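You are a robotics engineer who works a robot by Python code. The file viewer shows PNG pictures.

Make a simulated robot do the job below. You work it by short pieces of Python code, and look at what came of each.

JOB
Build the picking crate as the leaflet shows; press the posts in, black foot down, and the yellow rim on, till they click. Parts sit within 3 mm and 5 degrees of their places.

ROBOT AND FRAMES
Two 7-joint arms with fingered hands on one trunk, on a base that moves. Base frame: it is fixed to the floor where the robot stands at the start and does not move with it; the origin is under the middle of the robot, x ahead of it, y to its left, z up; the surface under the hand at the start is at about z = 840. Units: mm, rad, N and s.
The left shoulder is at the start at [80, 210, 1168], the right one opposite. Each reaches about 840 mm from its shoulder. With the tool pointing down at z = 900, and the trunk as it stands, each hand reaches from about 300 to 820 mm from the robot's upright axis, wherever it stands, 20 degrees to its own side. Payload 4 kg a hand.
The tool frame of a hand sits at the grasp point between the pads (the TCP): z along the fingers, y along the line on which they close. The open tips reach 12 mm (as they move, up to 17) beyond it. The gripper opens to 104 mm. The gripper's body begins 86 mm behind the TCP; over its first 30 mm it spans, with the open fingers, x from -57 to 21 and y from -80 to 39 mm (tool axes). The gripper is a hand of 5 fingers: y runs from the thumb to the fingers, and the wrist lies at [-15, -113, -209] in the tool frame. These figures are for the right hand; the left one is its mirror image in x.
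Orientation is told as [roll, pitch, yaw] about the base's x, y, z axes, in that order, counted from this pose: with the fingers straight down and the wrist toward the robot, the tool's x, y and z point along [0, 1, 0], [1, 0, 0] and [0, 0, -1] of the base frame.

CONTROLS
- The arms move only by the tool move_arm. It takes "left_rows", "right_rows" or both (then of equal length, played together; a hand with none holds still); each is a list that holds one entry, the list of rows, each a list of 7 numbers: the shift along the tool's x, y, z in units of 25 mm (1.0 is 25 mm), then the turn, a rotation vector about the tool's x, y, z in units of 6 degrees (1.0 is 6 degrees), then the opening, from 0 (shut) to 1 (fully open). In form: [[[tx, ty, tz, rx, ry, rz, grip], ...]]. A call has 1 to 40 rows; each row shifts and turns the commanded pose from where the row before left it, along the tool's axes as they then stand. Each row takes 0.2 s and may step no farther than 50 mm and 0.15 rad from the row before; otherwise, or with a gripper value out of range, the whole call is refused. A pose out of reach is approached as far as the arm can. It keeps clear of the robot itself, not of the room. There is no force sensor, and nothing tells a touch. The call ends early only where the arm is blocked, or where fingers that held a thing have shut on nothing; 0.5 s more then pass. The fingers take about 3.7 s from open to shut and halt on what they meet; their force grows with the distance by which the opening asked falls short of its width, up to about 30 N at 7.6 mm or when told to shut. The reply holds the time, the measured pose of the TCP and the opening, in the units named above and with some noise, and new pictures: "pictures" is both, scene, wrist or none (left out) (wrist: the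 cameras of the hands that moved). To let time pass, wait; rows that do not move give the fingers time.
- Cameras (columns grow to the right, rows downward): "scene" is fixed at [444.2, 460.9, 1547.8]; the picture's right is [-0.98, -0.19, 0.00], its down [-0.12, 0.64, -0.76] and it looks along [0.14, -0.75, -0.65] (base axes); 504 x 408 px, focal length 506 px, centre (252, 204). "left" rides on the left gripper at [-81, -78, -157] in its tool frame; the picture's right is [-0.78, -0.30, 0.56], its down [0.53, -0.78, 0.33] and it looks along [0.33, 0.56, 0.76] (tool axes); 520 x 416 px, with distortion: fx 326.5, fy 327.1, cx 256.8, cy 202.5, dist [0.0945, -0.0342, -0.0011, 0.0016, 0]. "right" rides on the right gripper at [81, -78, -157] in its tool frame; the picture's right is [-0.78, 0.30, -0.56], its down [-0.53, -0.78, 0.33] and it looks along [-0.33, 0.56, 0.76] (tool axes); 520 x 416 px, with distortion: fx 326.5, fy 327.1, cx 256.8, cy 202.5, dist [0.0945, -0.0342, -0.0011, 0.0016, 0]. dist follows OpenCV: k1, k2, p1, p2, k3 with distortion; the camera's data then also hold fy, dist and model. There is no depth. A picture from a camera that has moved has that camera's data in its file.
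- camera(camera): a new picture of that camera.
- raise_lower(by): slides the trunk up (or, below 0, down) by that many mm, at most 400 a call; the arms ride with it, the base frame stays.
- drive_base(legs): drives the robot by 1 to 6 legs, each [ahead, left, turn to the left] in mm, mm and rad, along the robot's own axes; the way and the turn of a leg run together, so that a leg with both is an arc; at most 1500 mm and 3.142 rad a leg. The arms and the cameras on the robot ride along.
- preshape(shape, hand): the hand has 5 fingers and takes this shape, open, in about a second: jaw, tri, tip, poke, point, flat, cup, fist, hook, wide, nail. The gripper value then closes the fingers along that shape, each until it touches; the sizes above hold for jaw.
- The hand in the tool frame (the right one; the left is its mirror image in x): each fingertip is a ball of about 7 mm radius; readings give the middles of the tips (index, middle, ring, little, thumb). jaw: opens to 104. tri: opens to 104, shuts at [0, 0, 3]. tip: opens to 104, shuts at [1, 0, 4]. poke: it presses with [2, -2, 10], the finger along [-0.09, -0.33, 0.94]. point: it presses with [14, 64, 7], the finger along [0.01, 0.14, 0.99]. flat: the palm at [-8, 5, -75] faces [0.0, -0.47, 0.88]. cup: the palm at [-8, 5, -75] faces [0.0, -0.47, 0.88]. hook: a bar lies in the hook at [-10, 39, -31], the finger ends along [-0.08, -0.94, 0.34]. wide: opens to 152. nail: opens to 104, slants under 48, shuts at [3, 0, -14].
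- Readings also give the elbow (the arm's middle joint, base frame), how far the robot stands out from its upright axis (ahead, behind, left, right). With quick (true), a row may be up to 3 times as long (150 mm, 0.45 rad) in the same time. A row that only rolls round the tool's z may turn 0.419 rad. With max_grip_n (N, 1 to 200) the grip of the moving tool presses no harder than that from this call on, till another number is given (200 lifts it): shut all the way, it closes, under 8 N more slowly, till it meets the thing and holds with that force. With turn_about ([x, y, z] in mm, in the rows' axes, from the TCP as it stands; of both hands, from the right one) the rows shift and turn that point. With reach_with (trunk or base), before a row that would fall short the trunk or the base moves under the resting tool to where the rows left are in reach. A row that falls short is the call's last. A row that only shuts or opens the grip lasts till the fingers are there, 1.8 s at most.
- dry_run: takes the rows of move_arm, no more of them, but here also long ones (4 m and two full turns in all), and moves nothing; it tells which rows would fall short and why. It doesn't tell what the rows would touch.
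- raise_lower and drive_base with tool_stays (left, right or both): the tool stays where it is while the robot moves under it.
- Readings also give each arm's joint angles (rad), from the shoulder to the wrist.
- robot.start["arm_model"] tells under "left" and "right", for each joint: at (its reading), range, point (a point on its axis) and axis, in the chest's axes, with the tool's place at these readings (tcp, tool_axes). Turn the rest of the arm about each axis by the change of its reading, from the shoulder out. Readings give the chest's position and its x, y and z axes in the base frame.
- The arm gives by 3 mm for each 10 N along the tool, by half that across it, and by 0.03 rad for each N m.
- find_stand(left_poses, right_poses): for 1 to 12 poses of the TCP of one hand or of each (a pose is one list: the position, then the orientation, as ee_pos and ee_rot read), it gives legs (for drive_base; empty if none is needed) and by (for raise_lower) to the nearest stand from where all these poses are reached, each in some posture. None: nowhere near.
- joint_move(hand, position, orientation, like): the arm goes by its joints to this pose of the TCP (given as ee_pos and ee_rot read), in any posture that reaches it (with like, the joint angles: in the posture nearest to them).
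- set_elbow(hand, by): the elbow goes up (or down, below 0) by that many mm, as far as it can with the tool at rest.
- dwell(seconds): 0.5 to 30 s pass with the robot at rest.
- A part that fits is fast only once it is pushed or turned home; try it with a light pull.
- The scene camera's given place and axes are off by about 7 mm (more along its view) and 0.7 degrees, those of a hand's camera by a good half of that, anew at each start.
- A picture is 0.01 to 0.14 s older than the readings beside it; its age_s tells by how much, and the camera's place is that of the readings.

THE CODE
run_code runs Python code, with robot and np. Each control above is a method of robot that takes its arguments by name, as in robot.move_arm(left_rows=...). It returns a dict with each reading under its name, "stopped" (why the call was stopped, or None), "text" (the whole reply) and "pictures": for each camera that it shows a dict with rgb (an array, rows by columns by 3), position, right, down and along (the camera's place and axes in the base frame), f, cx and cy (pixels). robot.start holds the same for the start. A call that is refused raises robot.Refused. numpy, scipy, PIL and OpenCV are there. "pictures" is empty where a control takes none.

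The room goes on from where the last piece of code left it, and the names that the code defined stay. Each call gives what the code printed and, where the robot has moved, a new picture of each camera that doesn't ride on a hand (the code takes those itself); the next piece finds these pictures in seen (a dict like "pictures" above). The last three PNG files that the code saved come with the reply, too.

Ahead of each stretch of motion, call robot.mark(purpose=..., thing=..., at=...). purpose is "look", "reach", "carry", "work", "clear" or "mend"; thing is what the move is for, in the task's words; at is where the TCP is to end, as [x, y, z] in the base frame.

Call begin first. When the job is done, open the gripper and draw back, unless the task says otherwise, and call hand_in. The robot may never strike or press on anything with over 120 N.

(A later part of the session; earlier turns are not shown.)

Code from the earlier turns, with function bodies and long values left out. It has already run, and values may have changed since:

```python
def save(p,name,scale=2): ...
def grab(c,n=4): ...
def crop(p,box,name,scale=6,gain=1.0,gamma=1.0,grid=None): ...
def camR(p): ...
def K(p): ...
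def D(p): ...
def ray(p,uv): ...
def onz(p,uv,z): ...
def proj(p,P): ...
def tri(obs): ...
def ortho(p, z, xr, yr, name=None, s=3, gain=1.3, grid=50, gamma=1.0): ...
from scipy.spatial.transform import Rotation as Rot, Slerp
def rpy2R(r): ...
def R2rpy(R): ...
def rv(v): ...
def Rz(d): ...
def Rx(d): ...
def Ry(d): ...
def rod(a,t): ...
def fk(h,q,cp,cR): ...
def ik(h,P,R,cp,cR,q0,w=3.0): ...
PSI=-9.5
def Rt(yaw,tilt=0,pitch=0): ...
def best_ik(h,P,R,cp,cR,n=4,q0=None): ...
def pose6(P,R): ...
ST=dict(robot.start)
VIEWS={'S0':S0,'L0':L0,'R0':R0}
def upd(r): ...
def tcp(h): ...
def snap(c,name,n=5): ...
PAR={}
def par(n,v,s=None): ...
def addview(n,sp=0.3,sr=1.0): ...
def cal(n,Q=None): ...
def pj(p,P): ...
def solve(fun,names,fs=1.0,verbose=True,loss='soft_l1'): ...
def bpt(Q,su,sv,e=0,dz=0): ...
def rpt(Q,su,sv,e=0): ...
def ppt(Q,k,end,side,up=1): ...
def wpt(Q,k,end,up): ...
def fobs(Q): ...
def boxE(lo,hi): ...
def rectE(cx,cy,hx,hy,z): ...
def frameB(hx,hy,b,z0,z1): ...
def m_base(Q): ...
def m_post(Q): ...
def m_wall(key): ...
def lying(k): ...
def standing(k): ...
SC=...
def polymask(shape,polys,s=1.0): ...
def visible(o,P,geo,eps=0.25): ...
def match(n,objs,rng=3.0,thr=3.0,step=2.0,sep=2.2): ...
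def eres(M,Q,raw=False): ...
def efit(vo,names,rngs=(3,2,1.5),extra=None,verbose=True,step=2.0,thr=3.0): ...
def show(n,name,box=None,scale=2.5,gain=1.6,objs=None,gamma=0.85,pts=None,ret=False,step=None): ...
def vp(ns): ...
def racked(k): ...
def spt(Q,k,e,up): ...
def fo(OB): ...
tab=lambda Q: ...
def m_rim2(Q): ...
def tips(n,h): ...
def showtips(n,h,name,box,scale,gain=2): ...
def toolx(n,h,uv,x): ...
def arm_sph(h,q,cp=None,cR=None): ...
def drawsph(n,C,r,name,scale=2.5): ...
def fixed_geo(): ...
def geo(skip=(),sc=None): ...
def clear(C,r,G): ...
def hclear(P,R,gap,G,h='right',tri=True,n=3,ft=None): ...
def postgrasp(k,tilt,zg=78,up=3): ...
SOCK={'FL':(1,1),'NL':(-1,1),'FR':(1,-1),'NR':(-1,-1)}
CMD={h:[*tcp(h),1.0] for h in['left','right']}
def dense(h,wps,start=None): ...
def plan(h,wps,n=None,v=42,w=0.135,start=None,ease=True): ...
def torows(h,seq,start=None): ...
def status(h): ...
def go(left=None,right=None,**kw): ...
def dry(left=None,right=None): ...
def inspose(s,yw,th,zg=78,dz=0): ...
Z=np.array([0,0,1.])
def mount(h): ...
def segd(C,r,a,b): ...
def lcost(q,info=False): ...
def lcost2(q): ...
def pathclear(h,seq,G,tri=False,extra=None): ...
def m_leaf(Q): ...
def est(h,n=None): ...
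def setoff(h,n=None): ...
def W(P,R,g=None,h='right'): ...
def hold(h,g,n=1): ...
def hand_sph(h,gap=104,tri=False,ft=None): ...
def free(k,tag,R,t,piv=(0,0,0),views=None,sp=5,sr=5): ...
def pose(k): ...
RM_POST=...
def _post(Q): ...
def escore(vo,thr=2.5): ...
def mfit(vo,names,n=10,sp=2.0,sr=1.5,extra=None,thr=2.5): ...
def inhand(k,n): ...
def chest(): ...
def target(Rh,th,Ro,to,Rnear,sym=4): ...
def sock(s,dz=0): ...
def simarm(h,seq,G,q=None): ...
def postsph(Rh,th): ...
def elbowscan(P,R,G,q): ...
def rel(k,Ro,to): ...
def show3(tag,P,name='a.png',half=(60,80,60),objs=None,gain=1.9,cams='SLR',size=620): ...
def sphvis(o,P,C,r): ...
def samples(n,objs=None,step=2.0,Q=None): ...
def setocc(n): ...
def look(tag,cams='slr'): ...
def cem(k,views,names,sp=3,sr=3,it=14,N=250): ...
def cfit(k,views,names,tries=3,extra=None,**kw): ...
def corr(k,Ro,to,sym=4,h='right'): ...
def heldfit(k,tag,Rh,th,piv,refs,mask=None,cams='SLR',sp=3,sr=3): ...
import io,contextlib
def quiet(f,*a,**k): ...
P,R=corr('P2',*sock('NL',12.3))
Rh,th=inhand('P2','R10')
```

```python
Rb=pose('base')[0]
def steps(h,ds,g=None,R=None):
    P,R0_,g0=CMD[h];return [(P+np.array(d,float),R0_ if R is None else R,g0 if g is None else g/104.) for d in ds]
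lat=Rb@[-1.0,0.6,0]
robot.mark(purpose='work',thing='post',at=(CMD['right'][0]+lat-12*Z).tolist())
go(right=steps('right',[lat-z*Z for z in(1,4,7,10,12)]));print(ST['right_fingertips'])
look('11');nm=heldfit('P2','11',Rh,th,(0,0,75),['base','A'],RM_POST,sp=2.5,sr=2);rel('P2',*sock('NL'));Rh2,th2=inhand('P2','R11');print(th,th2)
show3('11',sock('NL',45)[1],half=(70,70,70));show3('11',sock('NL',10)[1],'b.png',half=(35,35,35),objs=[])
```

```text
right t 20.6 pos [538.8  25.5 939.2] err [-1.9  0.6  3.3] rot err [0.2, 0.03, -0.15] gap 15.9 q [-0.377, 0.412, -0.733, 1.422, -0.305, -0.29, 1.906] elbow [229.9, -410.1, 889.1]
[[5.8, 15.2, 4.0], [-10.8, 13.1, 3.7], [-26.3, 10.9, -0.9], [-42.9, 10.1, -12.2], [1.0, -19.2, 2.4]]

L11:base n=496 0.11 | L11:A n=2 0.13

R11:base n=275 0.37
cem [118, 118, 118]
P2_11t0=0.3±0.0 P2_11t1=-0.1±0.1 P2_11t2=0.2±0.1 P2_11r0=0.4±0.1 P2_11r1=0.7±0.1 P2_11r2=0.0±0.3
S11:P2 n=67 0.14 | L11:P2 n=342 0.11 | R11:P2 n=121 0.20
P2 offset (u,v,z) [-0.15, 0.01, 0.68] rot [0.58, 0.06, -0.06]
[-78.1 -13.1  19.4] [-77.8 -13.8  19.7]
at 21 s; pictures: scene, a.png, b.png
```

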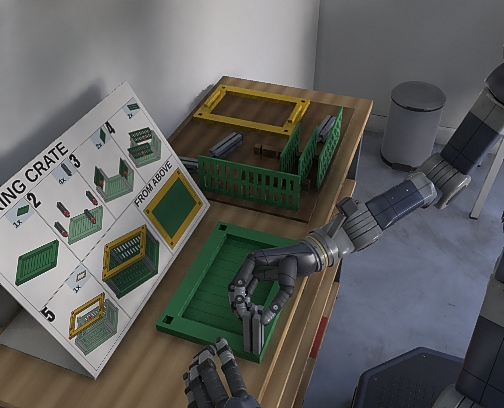

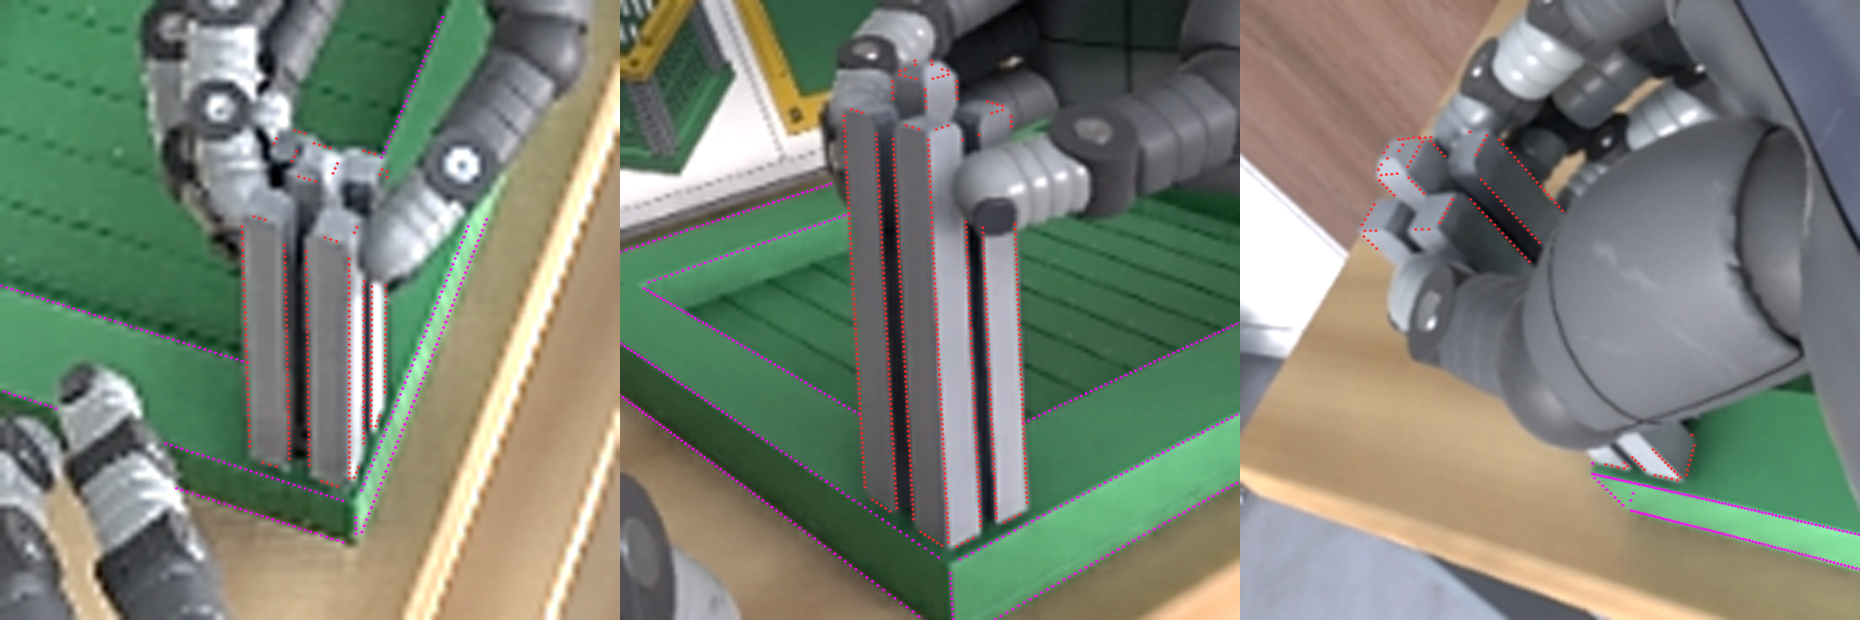

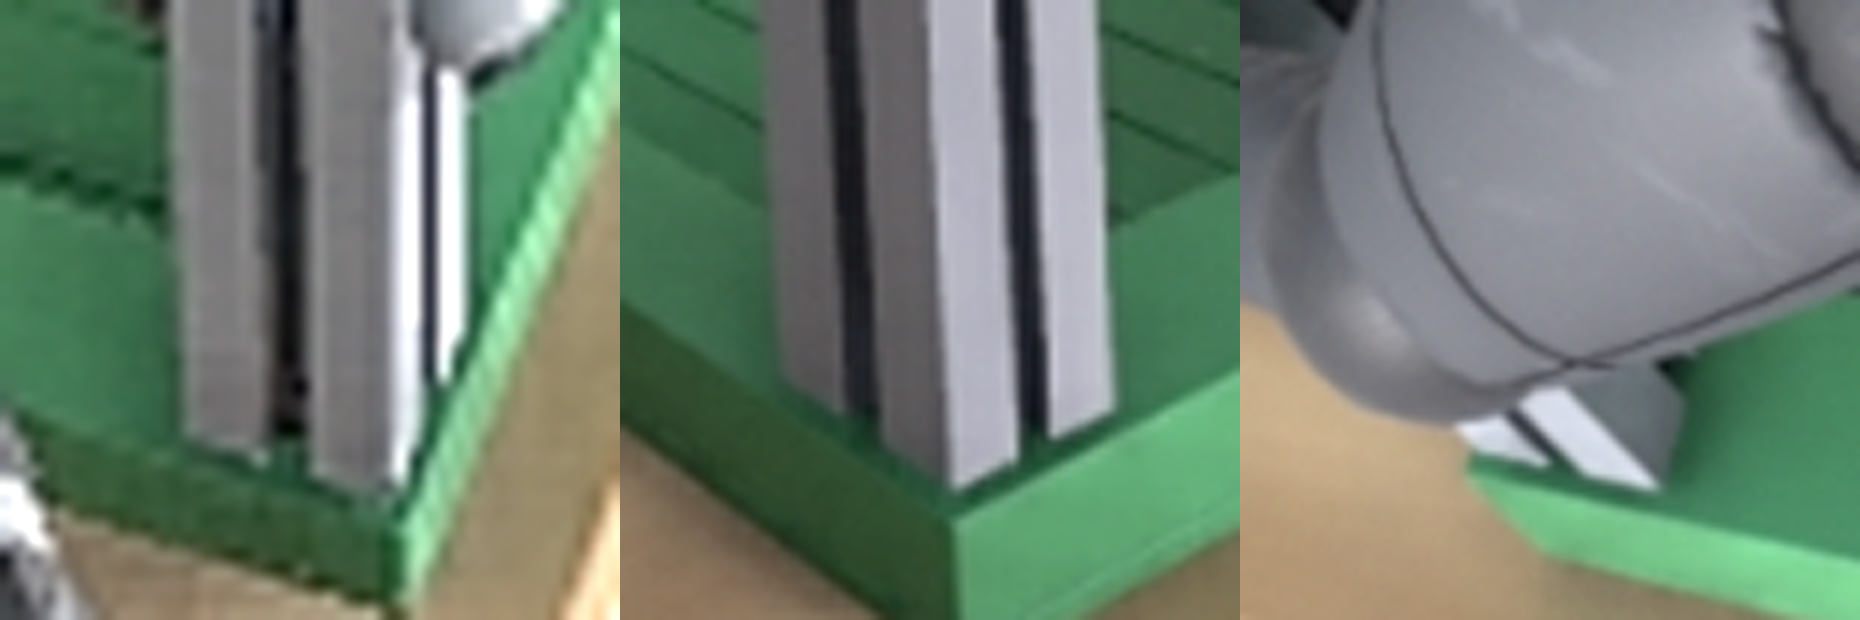

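```python
lat=Rb@[0,0.6,0]
robot.mark(purpose='work',thing='post',at=(CMD['right'][0]-6*Z).tolist())
go(right=steps('right',[lat-z*Z for z in(2,4,6)]));print(ST['right_fingertips'])
look('12');nm=quiet(heldfit,'P2','12',Rh,th,(0,0,75),['base','A'],RM_POST,sp=3,sr=2);rel('P2',*sock('NL'));Rh2,th2=inhand('P2','R12');print(th,th2)
show3('12',sock('NL',45)[1],half=(70,70,70))
```

```text
right t 21.4 pos [539.1  25.8 937.9] err [-1.7  0.3  8. ] rot err [0.4, -0.22, -0.12] gap 16.0 q [-0.391, 0.407, -0.716, 1.412, -0.325, -0.272, 1.916] elbow [230.4, -407.8, 890.0]
[[5.8, 15.2, 4.0], [-10.8, 13.1, 3.7], [-26.3, 10.9, -0.9], [-42.9, 10.1, -12.2], [1.2, -19.5, 4.0]]
P2 offset (u,v,z) [-0.23, 0.1, 0.11] rot [-0.07, -0.14, -0.46]
[-78.1 -13.1  19.4] [-77.1 -14.2  18.2]
at 21 s; pictures: scene, a.png
```

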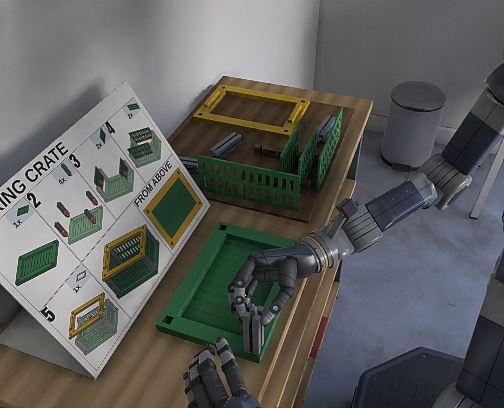

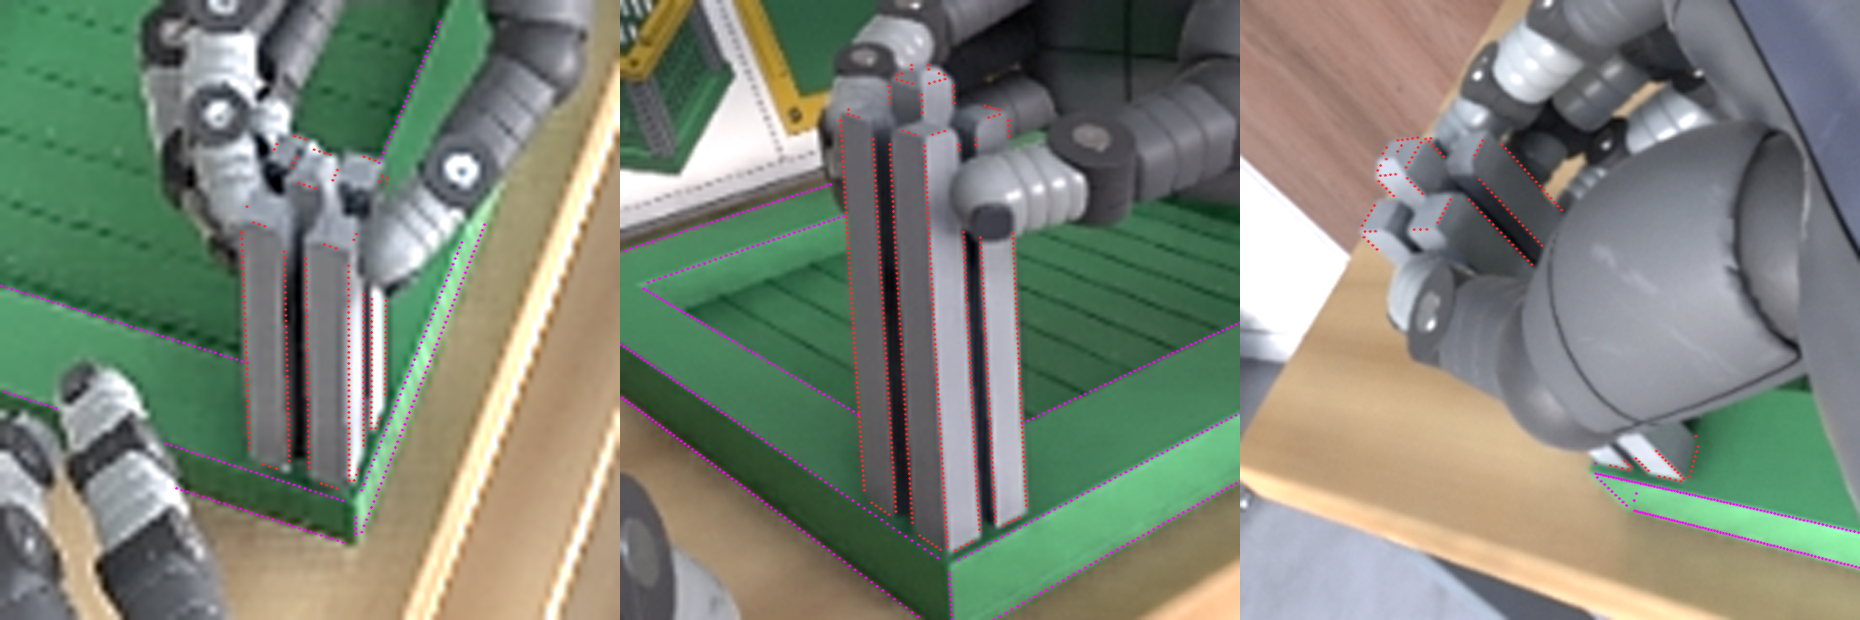

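```python
robot.mark(purpose='work',thing='post',at=(CMD['right'][0]+9*Z).tolist())
go(right=steps('right',[z*Z for z in(4,7,9)]));print(ST['right_fingertips'])
def basefit(tag,others=(),cams='SLR',it=(3,2,1.5)):
    # base (and what is fixed on it) free in the fixed scene view, hand views re-registered with it
    nm=free('base',tag,*pose('base'),sp=4,sr=2)
    efit({c+tag:['base','A','B','C','D',*others] for c in cams},nm+vp([c+tag for c in cams]),it);return nm
B0=SC['base']
look('13')
for a,b in zip(vp(['L13']),vp(['L12'])): PAR[a]=PAR[b]
basefit('13');print('NL corner lift',sock('NL')[1][2]-PAR['bz'])
nm=quiet(heldfit,'P2','13',Rh2,th2,(0,0,75),['base','A'],RM_POST,sp=3,sr=2);rel('P2',*sock('NL'))
show3('13',sock('NL',10)[1],half=(50,50,50));show3('12',sock('NL',10)[1],'b.png',half=(50,50,50),objs=[])
```

```text
right t 22.3 pos [540.1  26.9 940.1] err [-0.7  1.4  1.2] rot err [0.11, 0.27, -0.11] gap 16.7 q [-0.384, 0.417, -0.73, 1.424, -0.3, -0.302, 1.902] elbow [230.0, -408.1, 887.9]
[[5.8, 15.2, 4.0], [-10.8, 13.1, 3.7], [-27.0, 11.7, -2.3], [-42.9, 10.1, -12.2], [-1.1, -19.3, 3.0]]
base_13t0=-0.0±0.2 base_13t1=1.9±0.3 base_13t2=1.7±0.4 base_13r0=0.5±0.1 base_13r1=0.1±0.1 base_13r2=-0.1±0.1
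S13:base n=346 0.16 | S13:A n=50 0.17 | S13:B n=34 0.12 | S13:C n=28 0.22 | S13:D n=21 0.43 | L13:base n=491 0.12 | L13:A n=5 0.03 | L13:D n=1 0.04 | R13:base n=265 0.34
NL corner lift 2.8032757258724814
P2 offset (u,v,z) [0.39, -0.53, -0.91] rot [0.09, -0.13, 0.03]
at 22 s; pictures: scene, a.png, b.png
```

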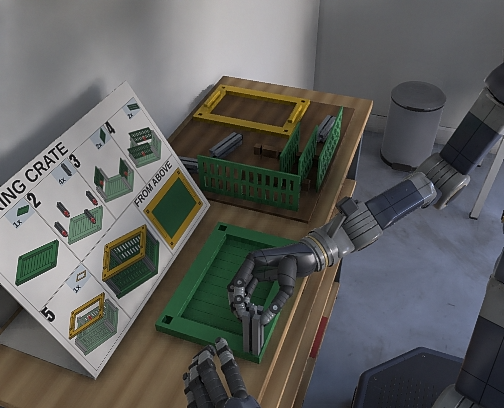

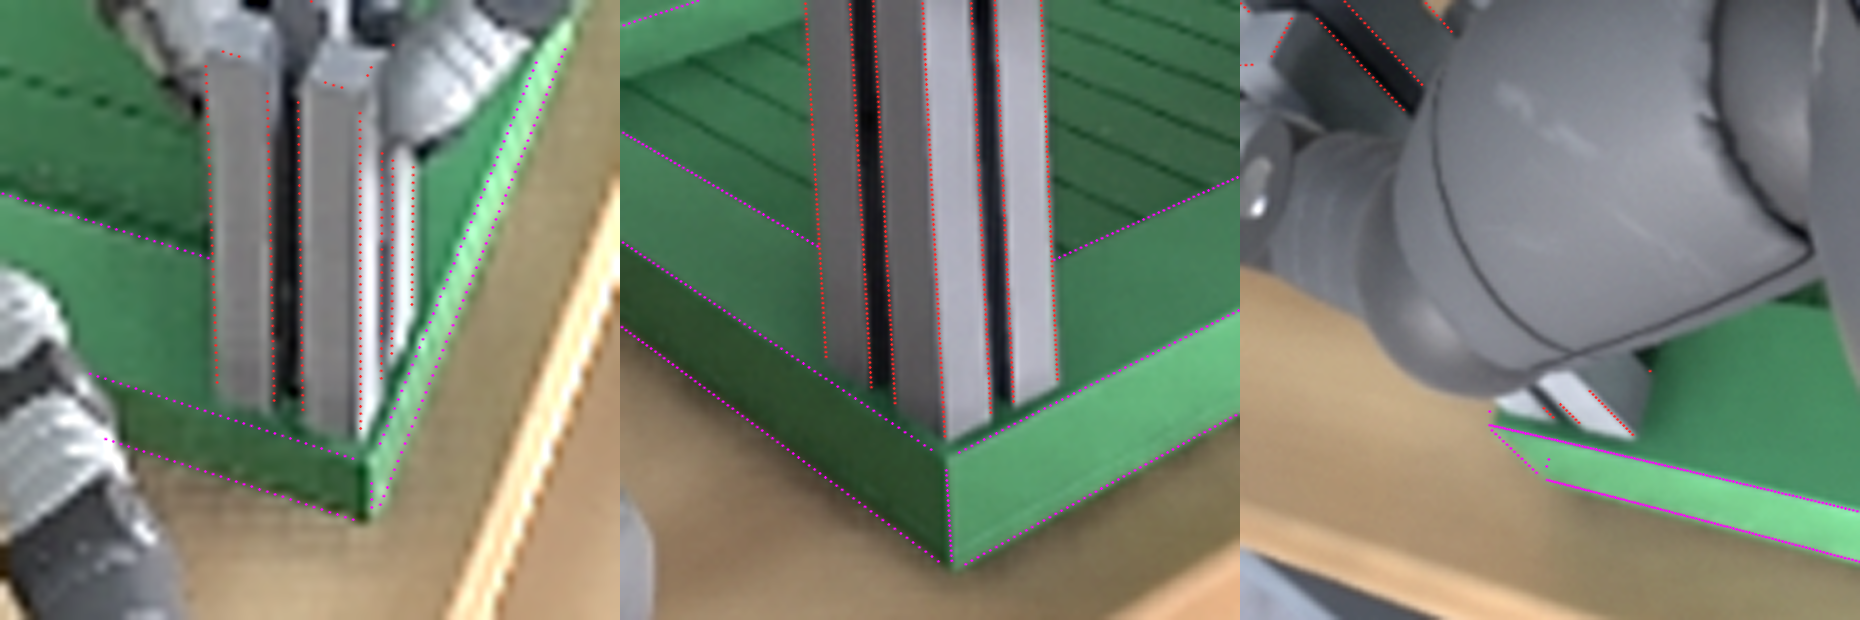

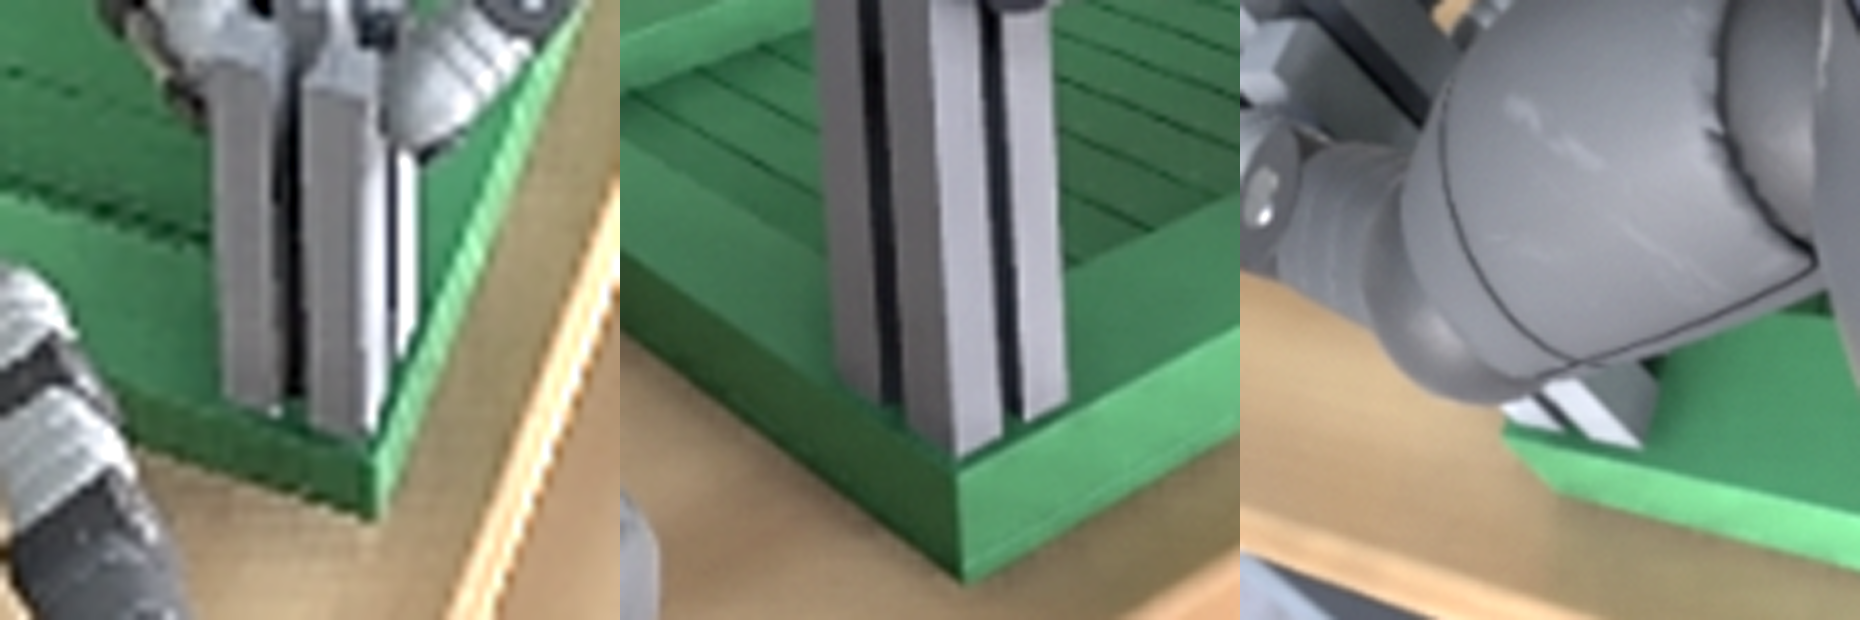

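```python
def onbase(s,dz=0,yaw=0):
    a,b=SOCK[s] if isinstance(s,str) else s;Ry_=Rz(yaw)
    def mk(bpf):
        def pf(Q): R,t=bpf(Q);return R@Ry_,t+R@[a*75,b*115,dz]
        return pf
    return mk
FIXED={'P2':onbase('NL')}
def refix(views=()):
    for k,mk in FIXED.items():
        SC[k]=(SC[k][0],mk(SC['base'][1]))
        for n in views: VIEWS[n]['sc'][k]=SC[k]
def basefit(tag,cams='SLR',flat=True,it=(4,2.5,1.5),verbose=True):
    R,t=pose('base')
    if flat: R=Rz(np.degrees(np.arctan2(R[1,0],R[0,0])));t=np.r_[t[:2],PAR['bz']]
    nm=free('base',tag,R,t,sp=4,sr=2);vs=[c+tag for c in 'SLR' if c+tag in VIEWS];refix(vs)
    if flat: nm=[nm[0],nm[1],nm[5]]
    efit({c+tag:['base',*STILL,*FIXED] for c in cams},nm+vp([c+tag for c in cams]),it,verbose=verbose);return nm
STILL=['A','B','C','D','rim','P1','P3','P4']
SC['base']=B0;refix()
robot.mark(purpose='clear',thing='post',at=(CMD['right'][0]-3*Z).tolist())
go(right=steps('right',[-3*Z])+steps('right',[-3*Z],48));print(ST['right_fingertips'])
setoff('right')
Pa,Ra=est('right');P,R=postgrasp('P3',20,75);P=P-1.5*Z;sl_=Slerp([0,1],Rot.from_matrix([Ra,R]))
wr=[W(Pa+[-3,-30,55],Ra),W((590,-170,1075),sl_(0.4).as_matrix()),W((680,-400,1040),sl_(0.9).as_matrix(),44),W(P+95*Z,R,40),W(P+40*Z,R,40)]
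sr=plan('right',wr,20);print(len(sr),dry(right=sr),pathclear('right',sr,geo()),simarm('right',sr,geo()));print(hclear(P,R,40,geo(('P3',)),tri=False,n=5))
```

```text
right t 23.9 pos [540.6  27.1 938.7] err [-0.2  1.6  2.8] rot err [0.09, 0.1, -0.22] gap 46.7 q [-0.384, 0.414, -0.726, 1.419, -0.304, -0.29, 1.904] elbow [230.5, -408.4, 887.2]
[[5.8, 30.9, 3.8], [-10.7, 31.1, 4.0], [-28.6, 31.1, -0.2], [-41.4, 33.5, -12.1], [-0.2, -31.8, 4.2]]
off [-0.2  1.6  2.8] [0.09, 0.1, -0.22]
20 every row is in reach [('P2', (7, 0, 69)), ('P3', (20, 19, 25)), ('board', (38, 19, 25)), ('table', (46, 19, 25)), ('leaflet', (52, 19, 3))] ((52, 'B', 6, 6), array([ 0.2,  1.4, -1.4,  0.9,  0.6, -1.5,  0.9]), array([ 392.4, -533.5, 1101.7]))
[('board', (1, 25)), ('table', (9, 25)), ('A', (27, 3)), ('leaflet', (33, 3)), ('rack', (38, 66))]
at 24 s; pictures: scene
```

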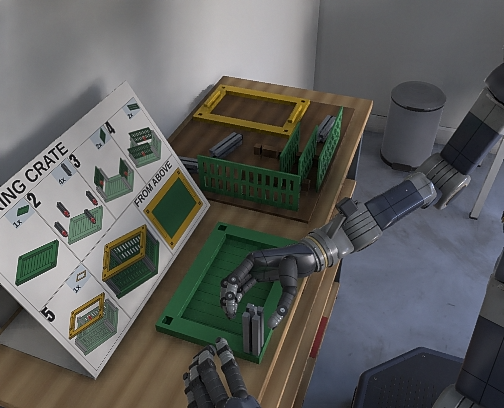

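```python
robot.mark(purpose='reach',thing='post',at=(P+40*Z).tolist())
go(right=sr);look('14');basefit('14');print(pose('base')[1]);setoff('right','R14')
show('R14','a.png',scale=2);show('L14','b.png',scale=2)
```

```text
right t 28.3 pos [ 715.7 -462.1  902. ] err [-0.6  0.   2.5] rot err [-0.16, -0.16, 0.04] gap 39.8 q [0.162, 1.267, -1.232, 0.937, 0.408, -1.52, 0.857] elbow [390.3, -531.0, 1071.1]
base_14t0=0.5±0.1 base_14t1=1.0±0.1 base_14r2=0.0±0.0
S14:base n=376 0.16 | S14:rim n=103 0.15 | S14:P1 n=18 0.20 | S14:P2 n=68 0.14 | S14:P3 n=32 0.14 | S14:P4 n=12 0.15 | S14:A n=50 0.22 | S14:B n=34 0.12 | S14:C n=29 0.17 | S14:D n=22 0.18 | L14:base n=589 0.15 | L14:P2 n=355 0.10 | L14:A n=67 0.10 | L14:D n=4 0.11 | R14:rim n=109 0.12 | R14:P1 n=451 0.11 | R14:P3 n=204 0.13 | R14:A n=63 0.13
[592.3 -96.3 857.3]
off [-0.7  0.8  2.3] [-0.1, -0.12, 0.06]
at 28 s; pictures: scene, a.png, b.png
```

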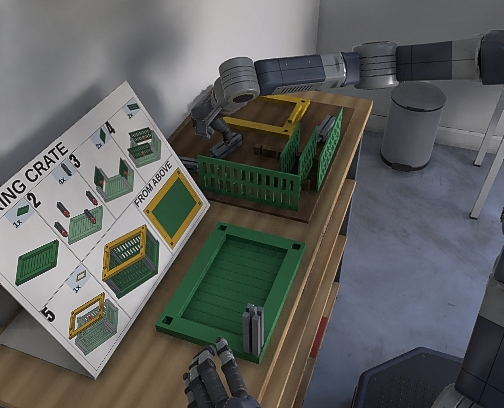

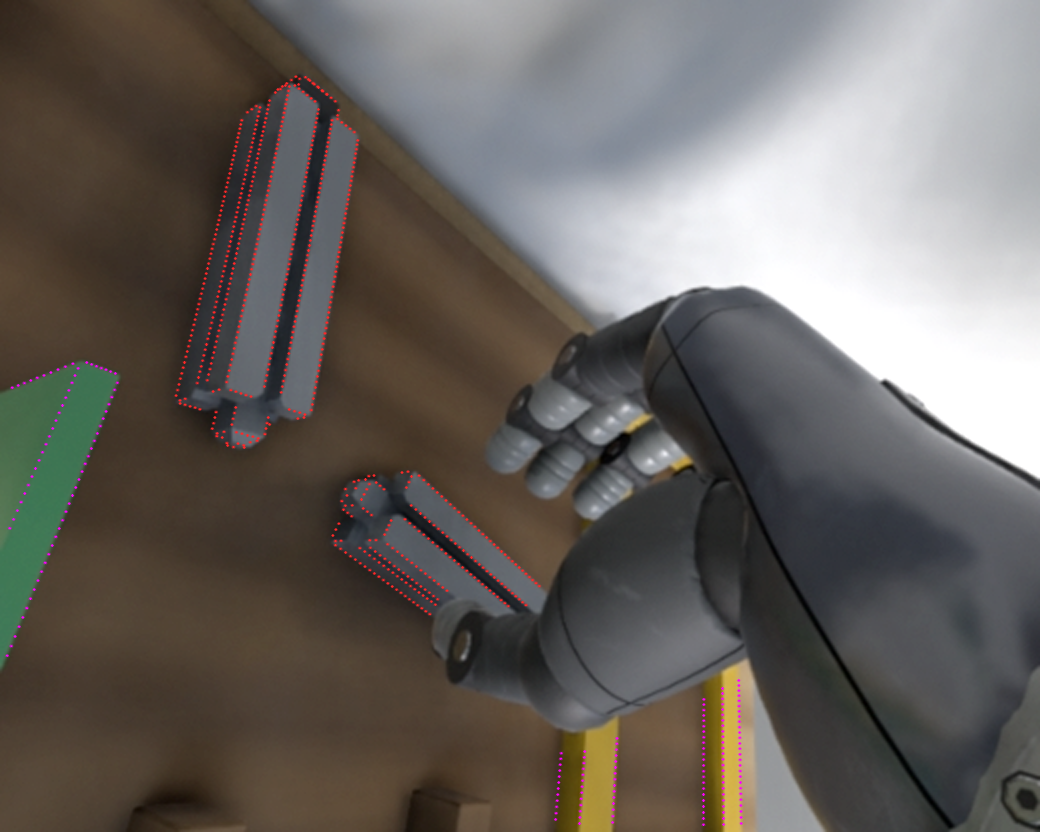

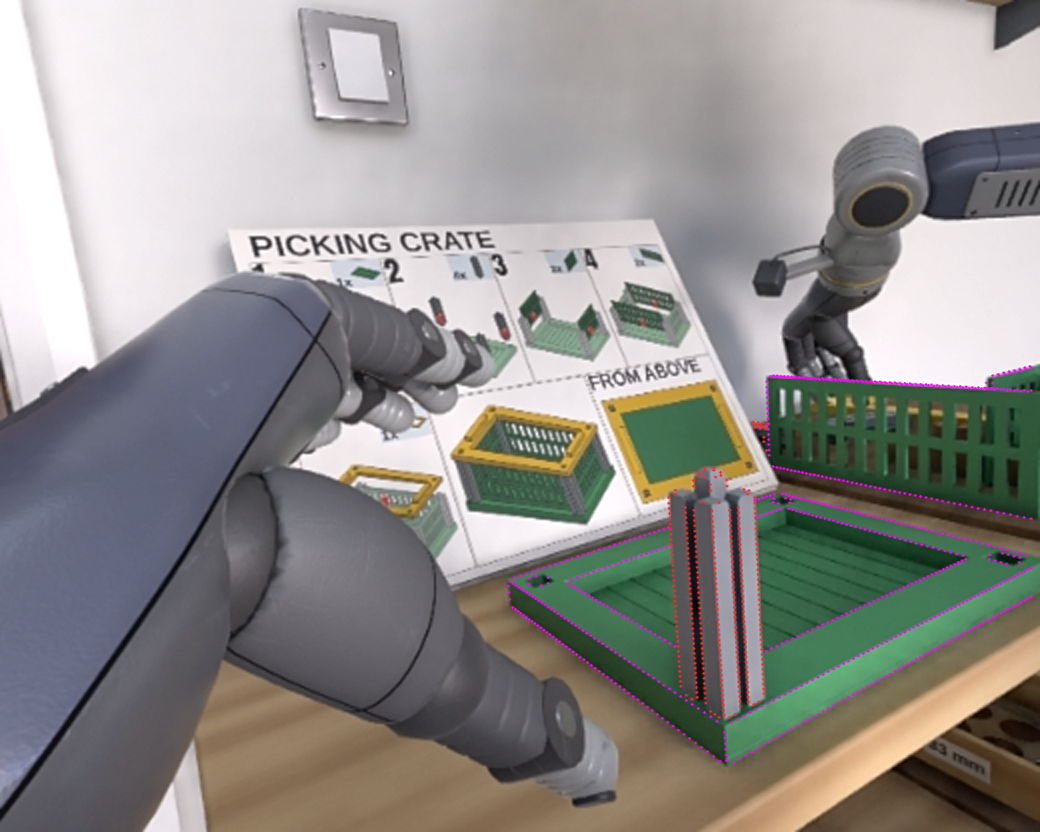

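```python
P,R=postgrasp('P3',20,75);P=P-0.5*Z
sr=plan('right',[W(P,R,38)],v=20);sr+=[(sr[-1][0],sr[-1][1],0.0)]
robot.mark(purpose='reach',thing='post',at=P.tolist())
r=go(right=sr,max_grip_n=12);print(ST['right_fingertips'])
look('15');STILL.remove('P3')
def graspfit(k,tag,zg=75,turn=-7):
    VIEWS['R'+tag]['mask']=RM_POST;VIEWS['R'+tag]['sph']=None
    efit({'R'+tag:STILL},vp(['R'+tag]))
    R,t=pose(k);c=t+R@[0,0,zg];R=Rz(turn)@R
    nm=free(k,tag,R,c-R@[0,0,zg],(0,0,zg),sp=2,sr=6);cfit(k,['R'+tag,'S'+tag],nm,sp=1.5,sr=4)
    Rh,th=inhand(k,'R'+tag);print(Rh.round(2).tolist(),th+Rh@[0,0,zg]);return Rh,th
Rh,th=graspfit('P3','15');show('R15','a.png',(200,220,370,390),5,2.5)
def carrypost(k,s,yw,Rh,th,hov=24,back=(-45,30),n=21):
    P0_,R0_=est('right');Pi,Ri=target(Rh,th,*sock(s),Rt(PSI+yw,72));sl_=Slerp([0,1],Rot.from_matrix([R0_,Ri]))
    wr=[W(P0_+[-3,0,70],R0_),W(P0_+[*back,180],sl_(0.2).as_matrix()),W(np.r_[((P0_+Pi)/2)[:2]+[-30,0],1085],sl_(0.65).as_matrix()),W(Pi+[0,-10,95],Ri),W(Pi+hov*Z,Ri)]
    sr=plan('right',wr,n);G=geo((k,));txt=dry(right=sr+[W(Pi-6*Z,Ri,0)]);print(len(sr),txt,np.degrees(R2rpy(Ri)))
    print(pathclear('right',sr[2:-2],G,extra=postsph(Rh,th)));print(simarm('right',sr+[W(Pi-6*Z,Ri,0)],G),hclear(Pi,Ri,48,G,tri=False));return sr,Pi,Ri
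setoff('right','R15');sr,Pi,Ri=carrypost('P3','FL',0,Rh,th)
```

```text
right t 30.8 pos [ 716.2 -459.7  864.7] err [-0.6  1.6  3.7] rot err [0.04, -0.25, -0.13] gap 16.5 q [0.147, 1.222, -1.272, 0.881, 0.401, -1.449, 0.901] elbow [385.8, -524.2, 1060.7]
[[6.6, 15.3, 4.5], [-11.5, 15.9, 3.8], [-26.8, 13.7, 1.3], [-43.2, 11.1, -11.4], [1.1, -19.6, 3.3]]

R15:rim n=87 0.22 | R15:P1 n=499 0.11 | R15:A n=141 0.15
cem [28, 28, 28]
P3_15t0=-2.7±0.2 P3_15t1=1.1±0.8 P3_15t2=-0.8±0.8 P3_15r0=1.5±0.5 P3_15r1=-1.8±0.7 P3_15r2=5.8±0.5
R15:P3 n=77 0.19 | S15:P3 n=22 0.13
[[0.38, 0.02, 0.93], [0.02, -1.0, 0.02], [0.93, 0.01, -0.38]] [-0.6 -2.4  5.2]
off [-0.8  1.8  3.4] [0.08, -0.16, -0.11]
21 every row is in reach [68.  -1.  -8.4]
[('base', (41, 16, 70)), ('table', (58, 16, 70)), ('A', (63, 7, 70)), ('leaflet', (63, 16, 70)), ('rack', (71, 0, 70))]
((27, 'A', 21, 14), array([-0.3,  0.9, -0.9,  1. ,  0.4, -0.3,  1.6]), array([ 348.3, -408.7,  968.9])) [('leaflet', (33, 51)), ('base', (42, 58)), ('table', (54, 58))]
at 31 s; pictures: scene, a.png
```

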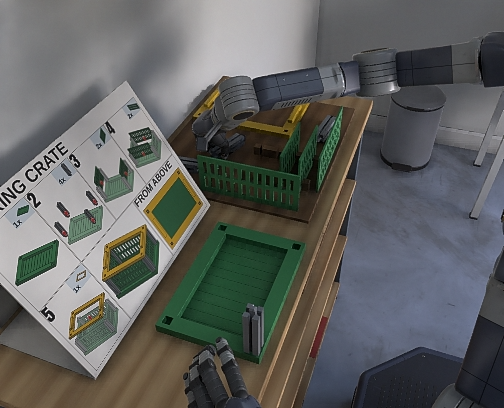

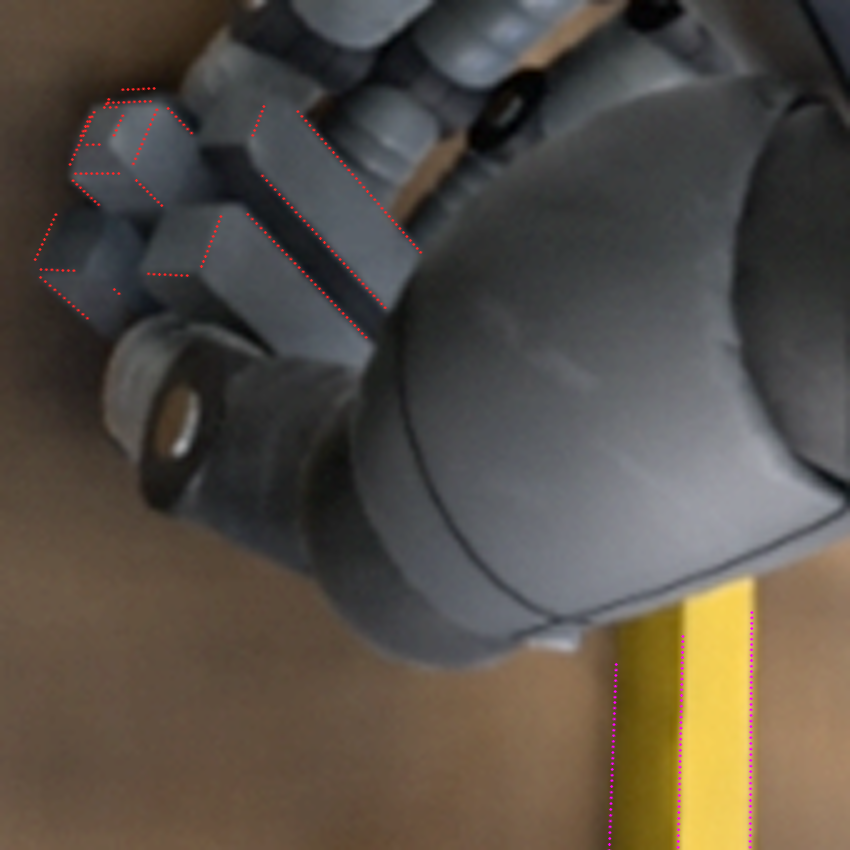

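```python
robot.mark(purpose='carry',thing='post',at=(Pi+24*Z).tolist())
go(right=sr);print(ST['right_fingertips'])
def refs(): return ['base',*STILL,*FIXED]
def armclear(skip=()): return clear(*arm_sph('right',ST['right_joint angles']),geo(skip))[:3]
look('16');nm=heldfit('P3','16',Rh,th,(0,0,75),refs(),RM_POST,sp=2,sr=4);rel('P3',*sock('FL'));Rh,th=inhand('P3','R16');setoff('right','R16');print(armclear())
show3('16',sock('FL',55)[1],half=(75,85,80))
```

```text
right t 35.4 pos [685.7  -1.4 957.4] err [-1.8  0.3  2. ] rot err [-0.1, 0.19, -0.04] gap 17.3 q [-0.316, 0.862, -0.761, 1.044, 0.429, -0.449, 1.45] elbow [342.9, -398.6, 962.5]
[[6.6, 15.3, 4.5], [-11.5, 15.9, 3.8], [-27.4, 15.7, -0.6], [-43.2, 11.1, -11.4], [0.1, -19.3, 3.1]]

L16:base n=572 0.16 | L16:P2 n=353 0.10 | L16:A n=52 0.10 | L16:D n=2 0.14

R16:base n=127 0.09
cem [100, 100, 100]
P3_16t0=-0.3±0.1 P3_16t1=-1.4±0.1 P3_16t2=0.4±0.1 P3_16r0=-1.1±0.2 P3_16r1=0.6±0.1 P3_16r2=1.1±0.3
S16:P3 n=86 0.16 | L16:P3 n=160 0.15 | R16:P3 n=92 0.14
P3 offset (u,v,z) [-1.68, -4.82, 23.48] rot [-1.38, 0.77, 1.12]
off [-1.7  0.4  2.4] [-0.1, 0.19, -0.08]
[('A', (45, 14)), ('B', (55, 10)), ('C', (75, 13))]
at 35 s; pictures: scene, a.png
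```

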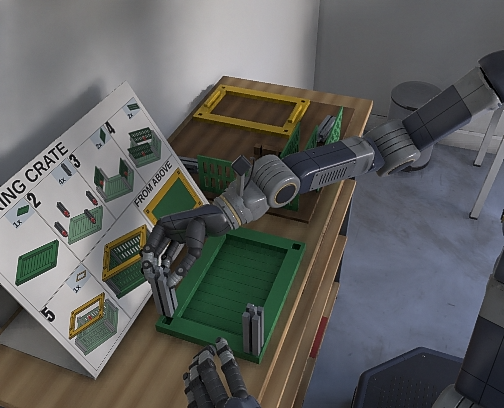

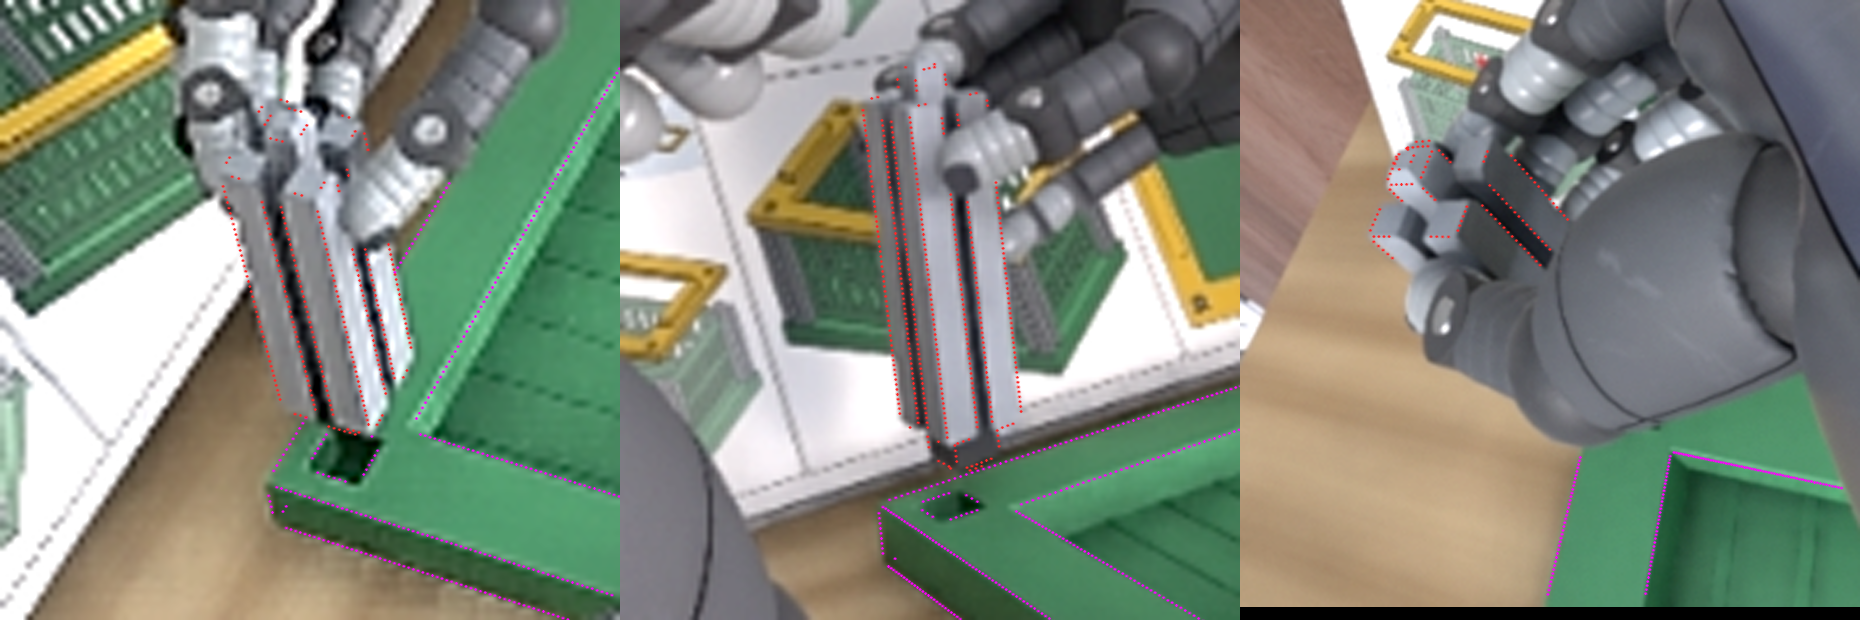

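```python
P,R=corr('P3',*sock('FL',12.5))
robot.mark(purpose='carry',thing='post',at=P.tolist())
go(right=plan('right',[(P,R,None)],3))
look('17');nm=quiet(heldfit,'P3','17',Rh,th,(0,0,75),refs(),RM_POST,sp=1.5,sr=2);rel('P3',*sock('FL'));Rh,th=inhand('P3','R17');print(armclear())
show3('17',sock('FL',25)[1],half=(50,50,50))
```

```text
right t 36.4 pos [686.2   1.5 947. ] err [-2.3  0.4  2.6] rot err [-0.14, 0.3, 0.25] gap 17.3 q [-0.344, 0.836, -0.731, 1.009, 0.375, -0.384, 1.475] elbow [335.3, -394.6, 956.3]
P3 offset (u,v,z) [-0.05, 0.15, 12.56] rot [-0.56, -0.45, -0.4]
[('A', (41, 14)), ('B', (57, 10)), ('C', (75, 13))]
at 36 s; pictures: scene, a.png
```

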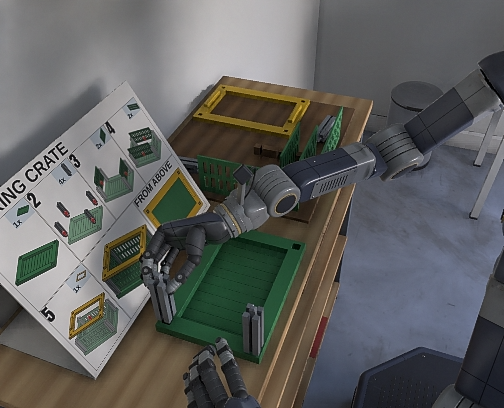

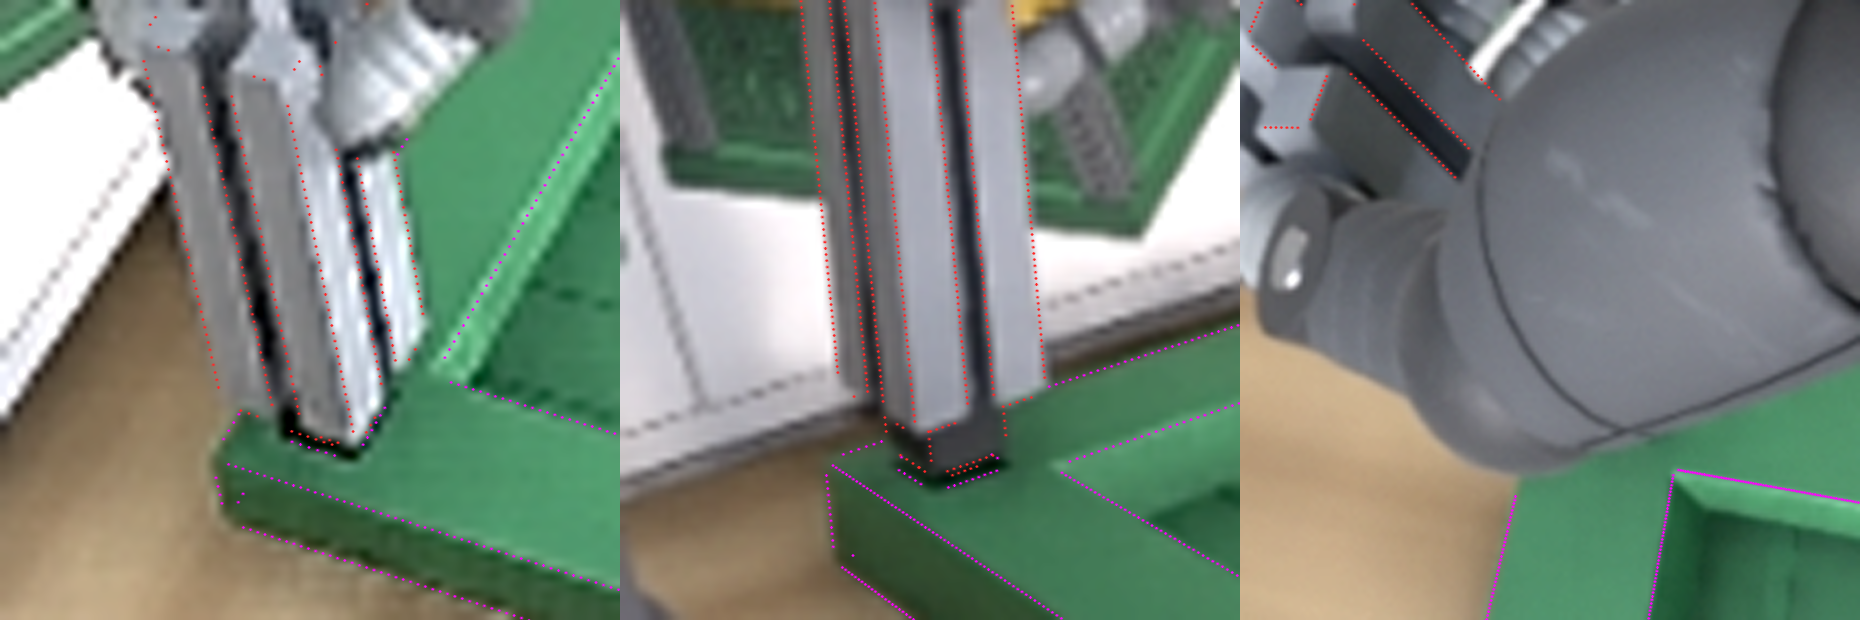

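```python
def _base(Q):
    hx,hy,b=Q['su']/2,Q['sv']/2,Q['bb']
    E=boxE((-hx-b,-hy-b,-Q['bh']),(hx+b,hy+b,0))+rectE(0,0,hx-Q['bi'],hy-Q['bi'],0)
    for a in(-1,1):
        for c in(-1,1): E+=rectE(a*hx,c*hy,Q['hs']/2,Q['hs']/2,0)
    d=(b-Q['bi'])/2
    return E,frameB(hx+d,hy+d,b-d,-Q['bh'],-1)+[((-hx,-hy,-Q['bh']),(hx,hy,-Q['bh']+4))]
m_base.__code__=_base.__code__
robot.mark(purpose='work',thing='post',at=(CMD['right'][0]-19*Z).tolist())
go(right=steps('right',[-z*Z for z in(2,5,8,11,13.5,15.5,17.5,19)]));print(ST['right_fingertips'])
look('18');quiet(basefit,'18');nm=quiet(heldfit,'P3','18',Rh,th,(0,0,75),refs(),RM_POST,sp=2.5,sr=2);rel('P3',*sock('FL'));Rh2,th2=inhand('P3','R18');print(th,th2,armclear())
show3('18',sock('FL',45)[1],half=(70,70,70))
```

```text
right t 38.3 pos [687.8   2.6 934.3] err [-0.7  1.5  8.9] rot err [0.43, -0.14, 0.38] gap 17.2 q [-0.346, 0.826, -0.747, 0.972, 0.38, -0.33, 1.475] elbow [335.6, -394.7, 951.5]
[[6.6, 15.3, 4.5], [-11.5, 15.9, 3.8], [-27.1, 15.3, -1.4], [-43.2, 11.1, -11.4], [-0.2, -19.2, 3.5]]
P3 offset (u,v,z) [-0.07, -0.14, 0.09] rot [-0.04, 0.56, -0.03]
[-71.2  -3.6  30.5] [-71.   -5.5  29.1] [('A', (36, 14)), ('B', (57, 10)), ('C', (74, 13))]
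at 38 s; pictures: scene, a.png
```

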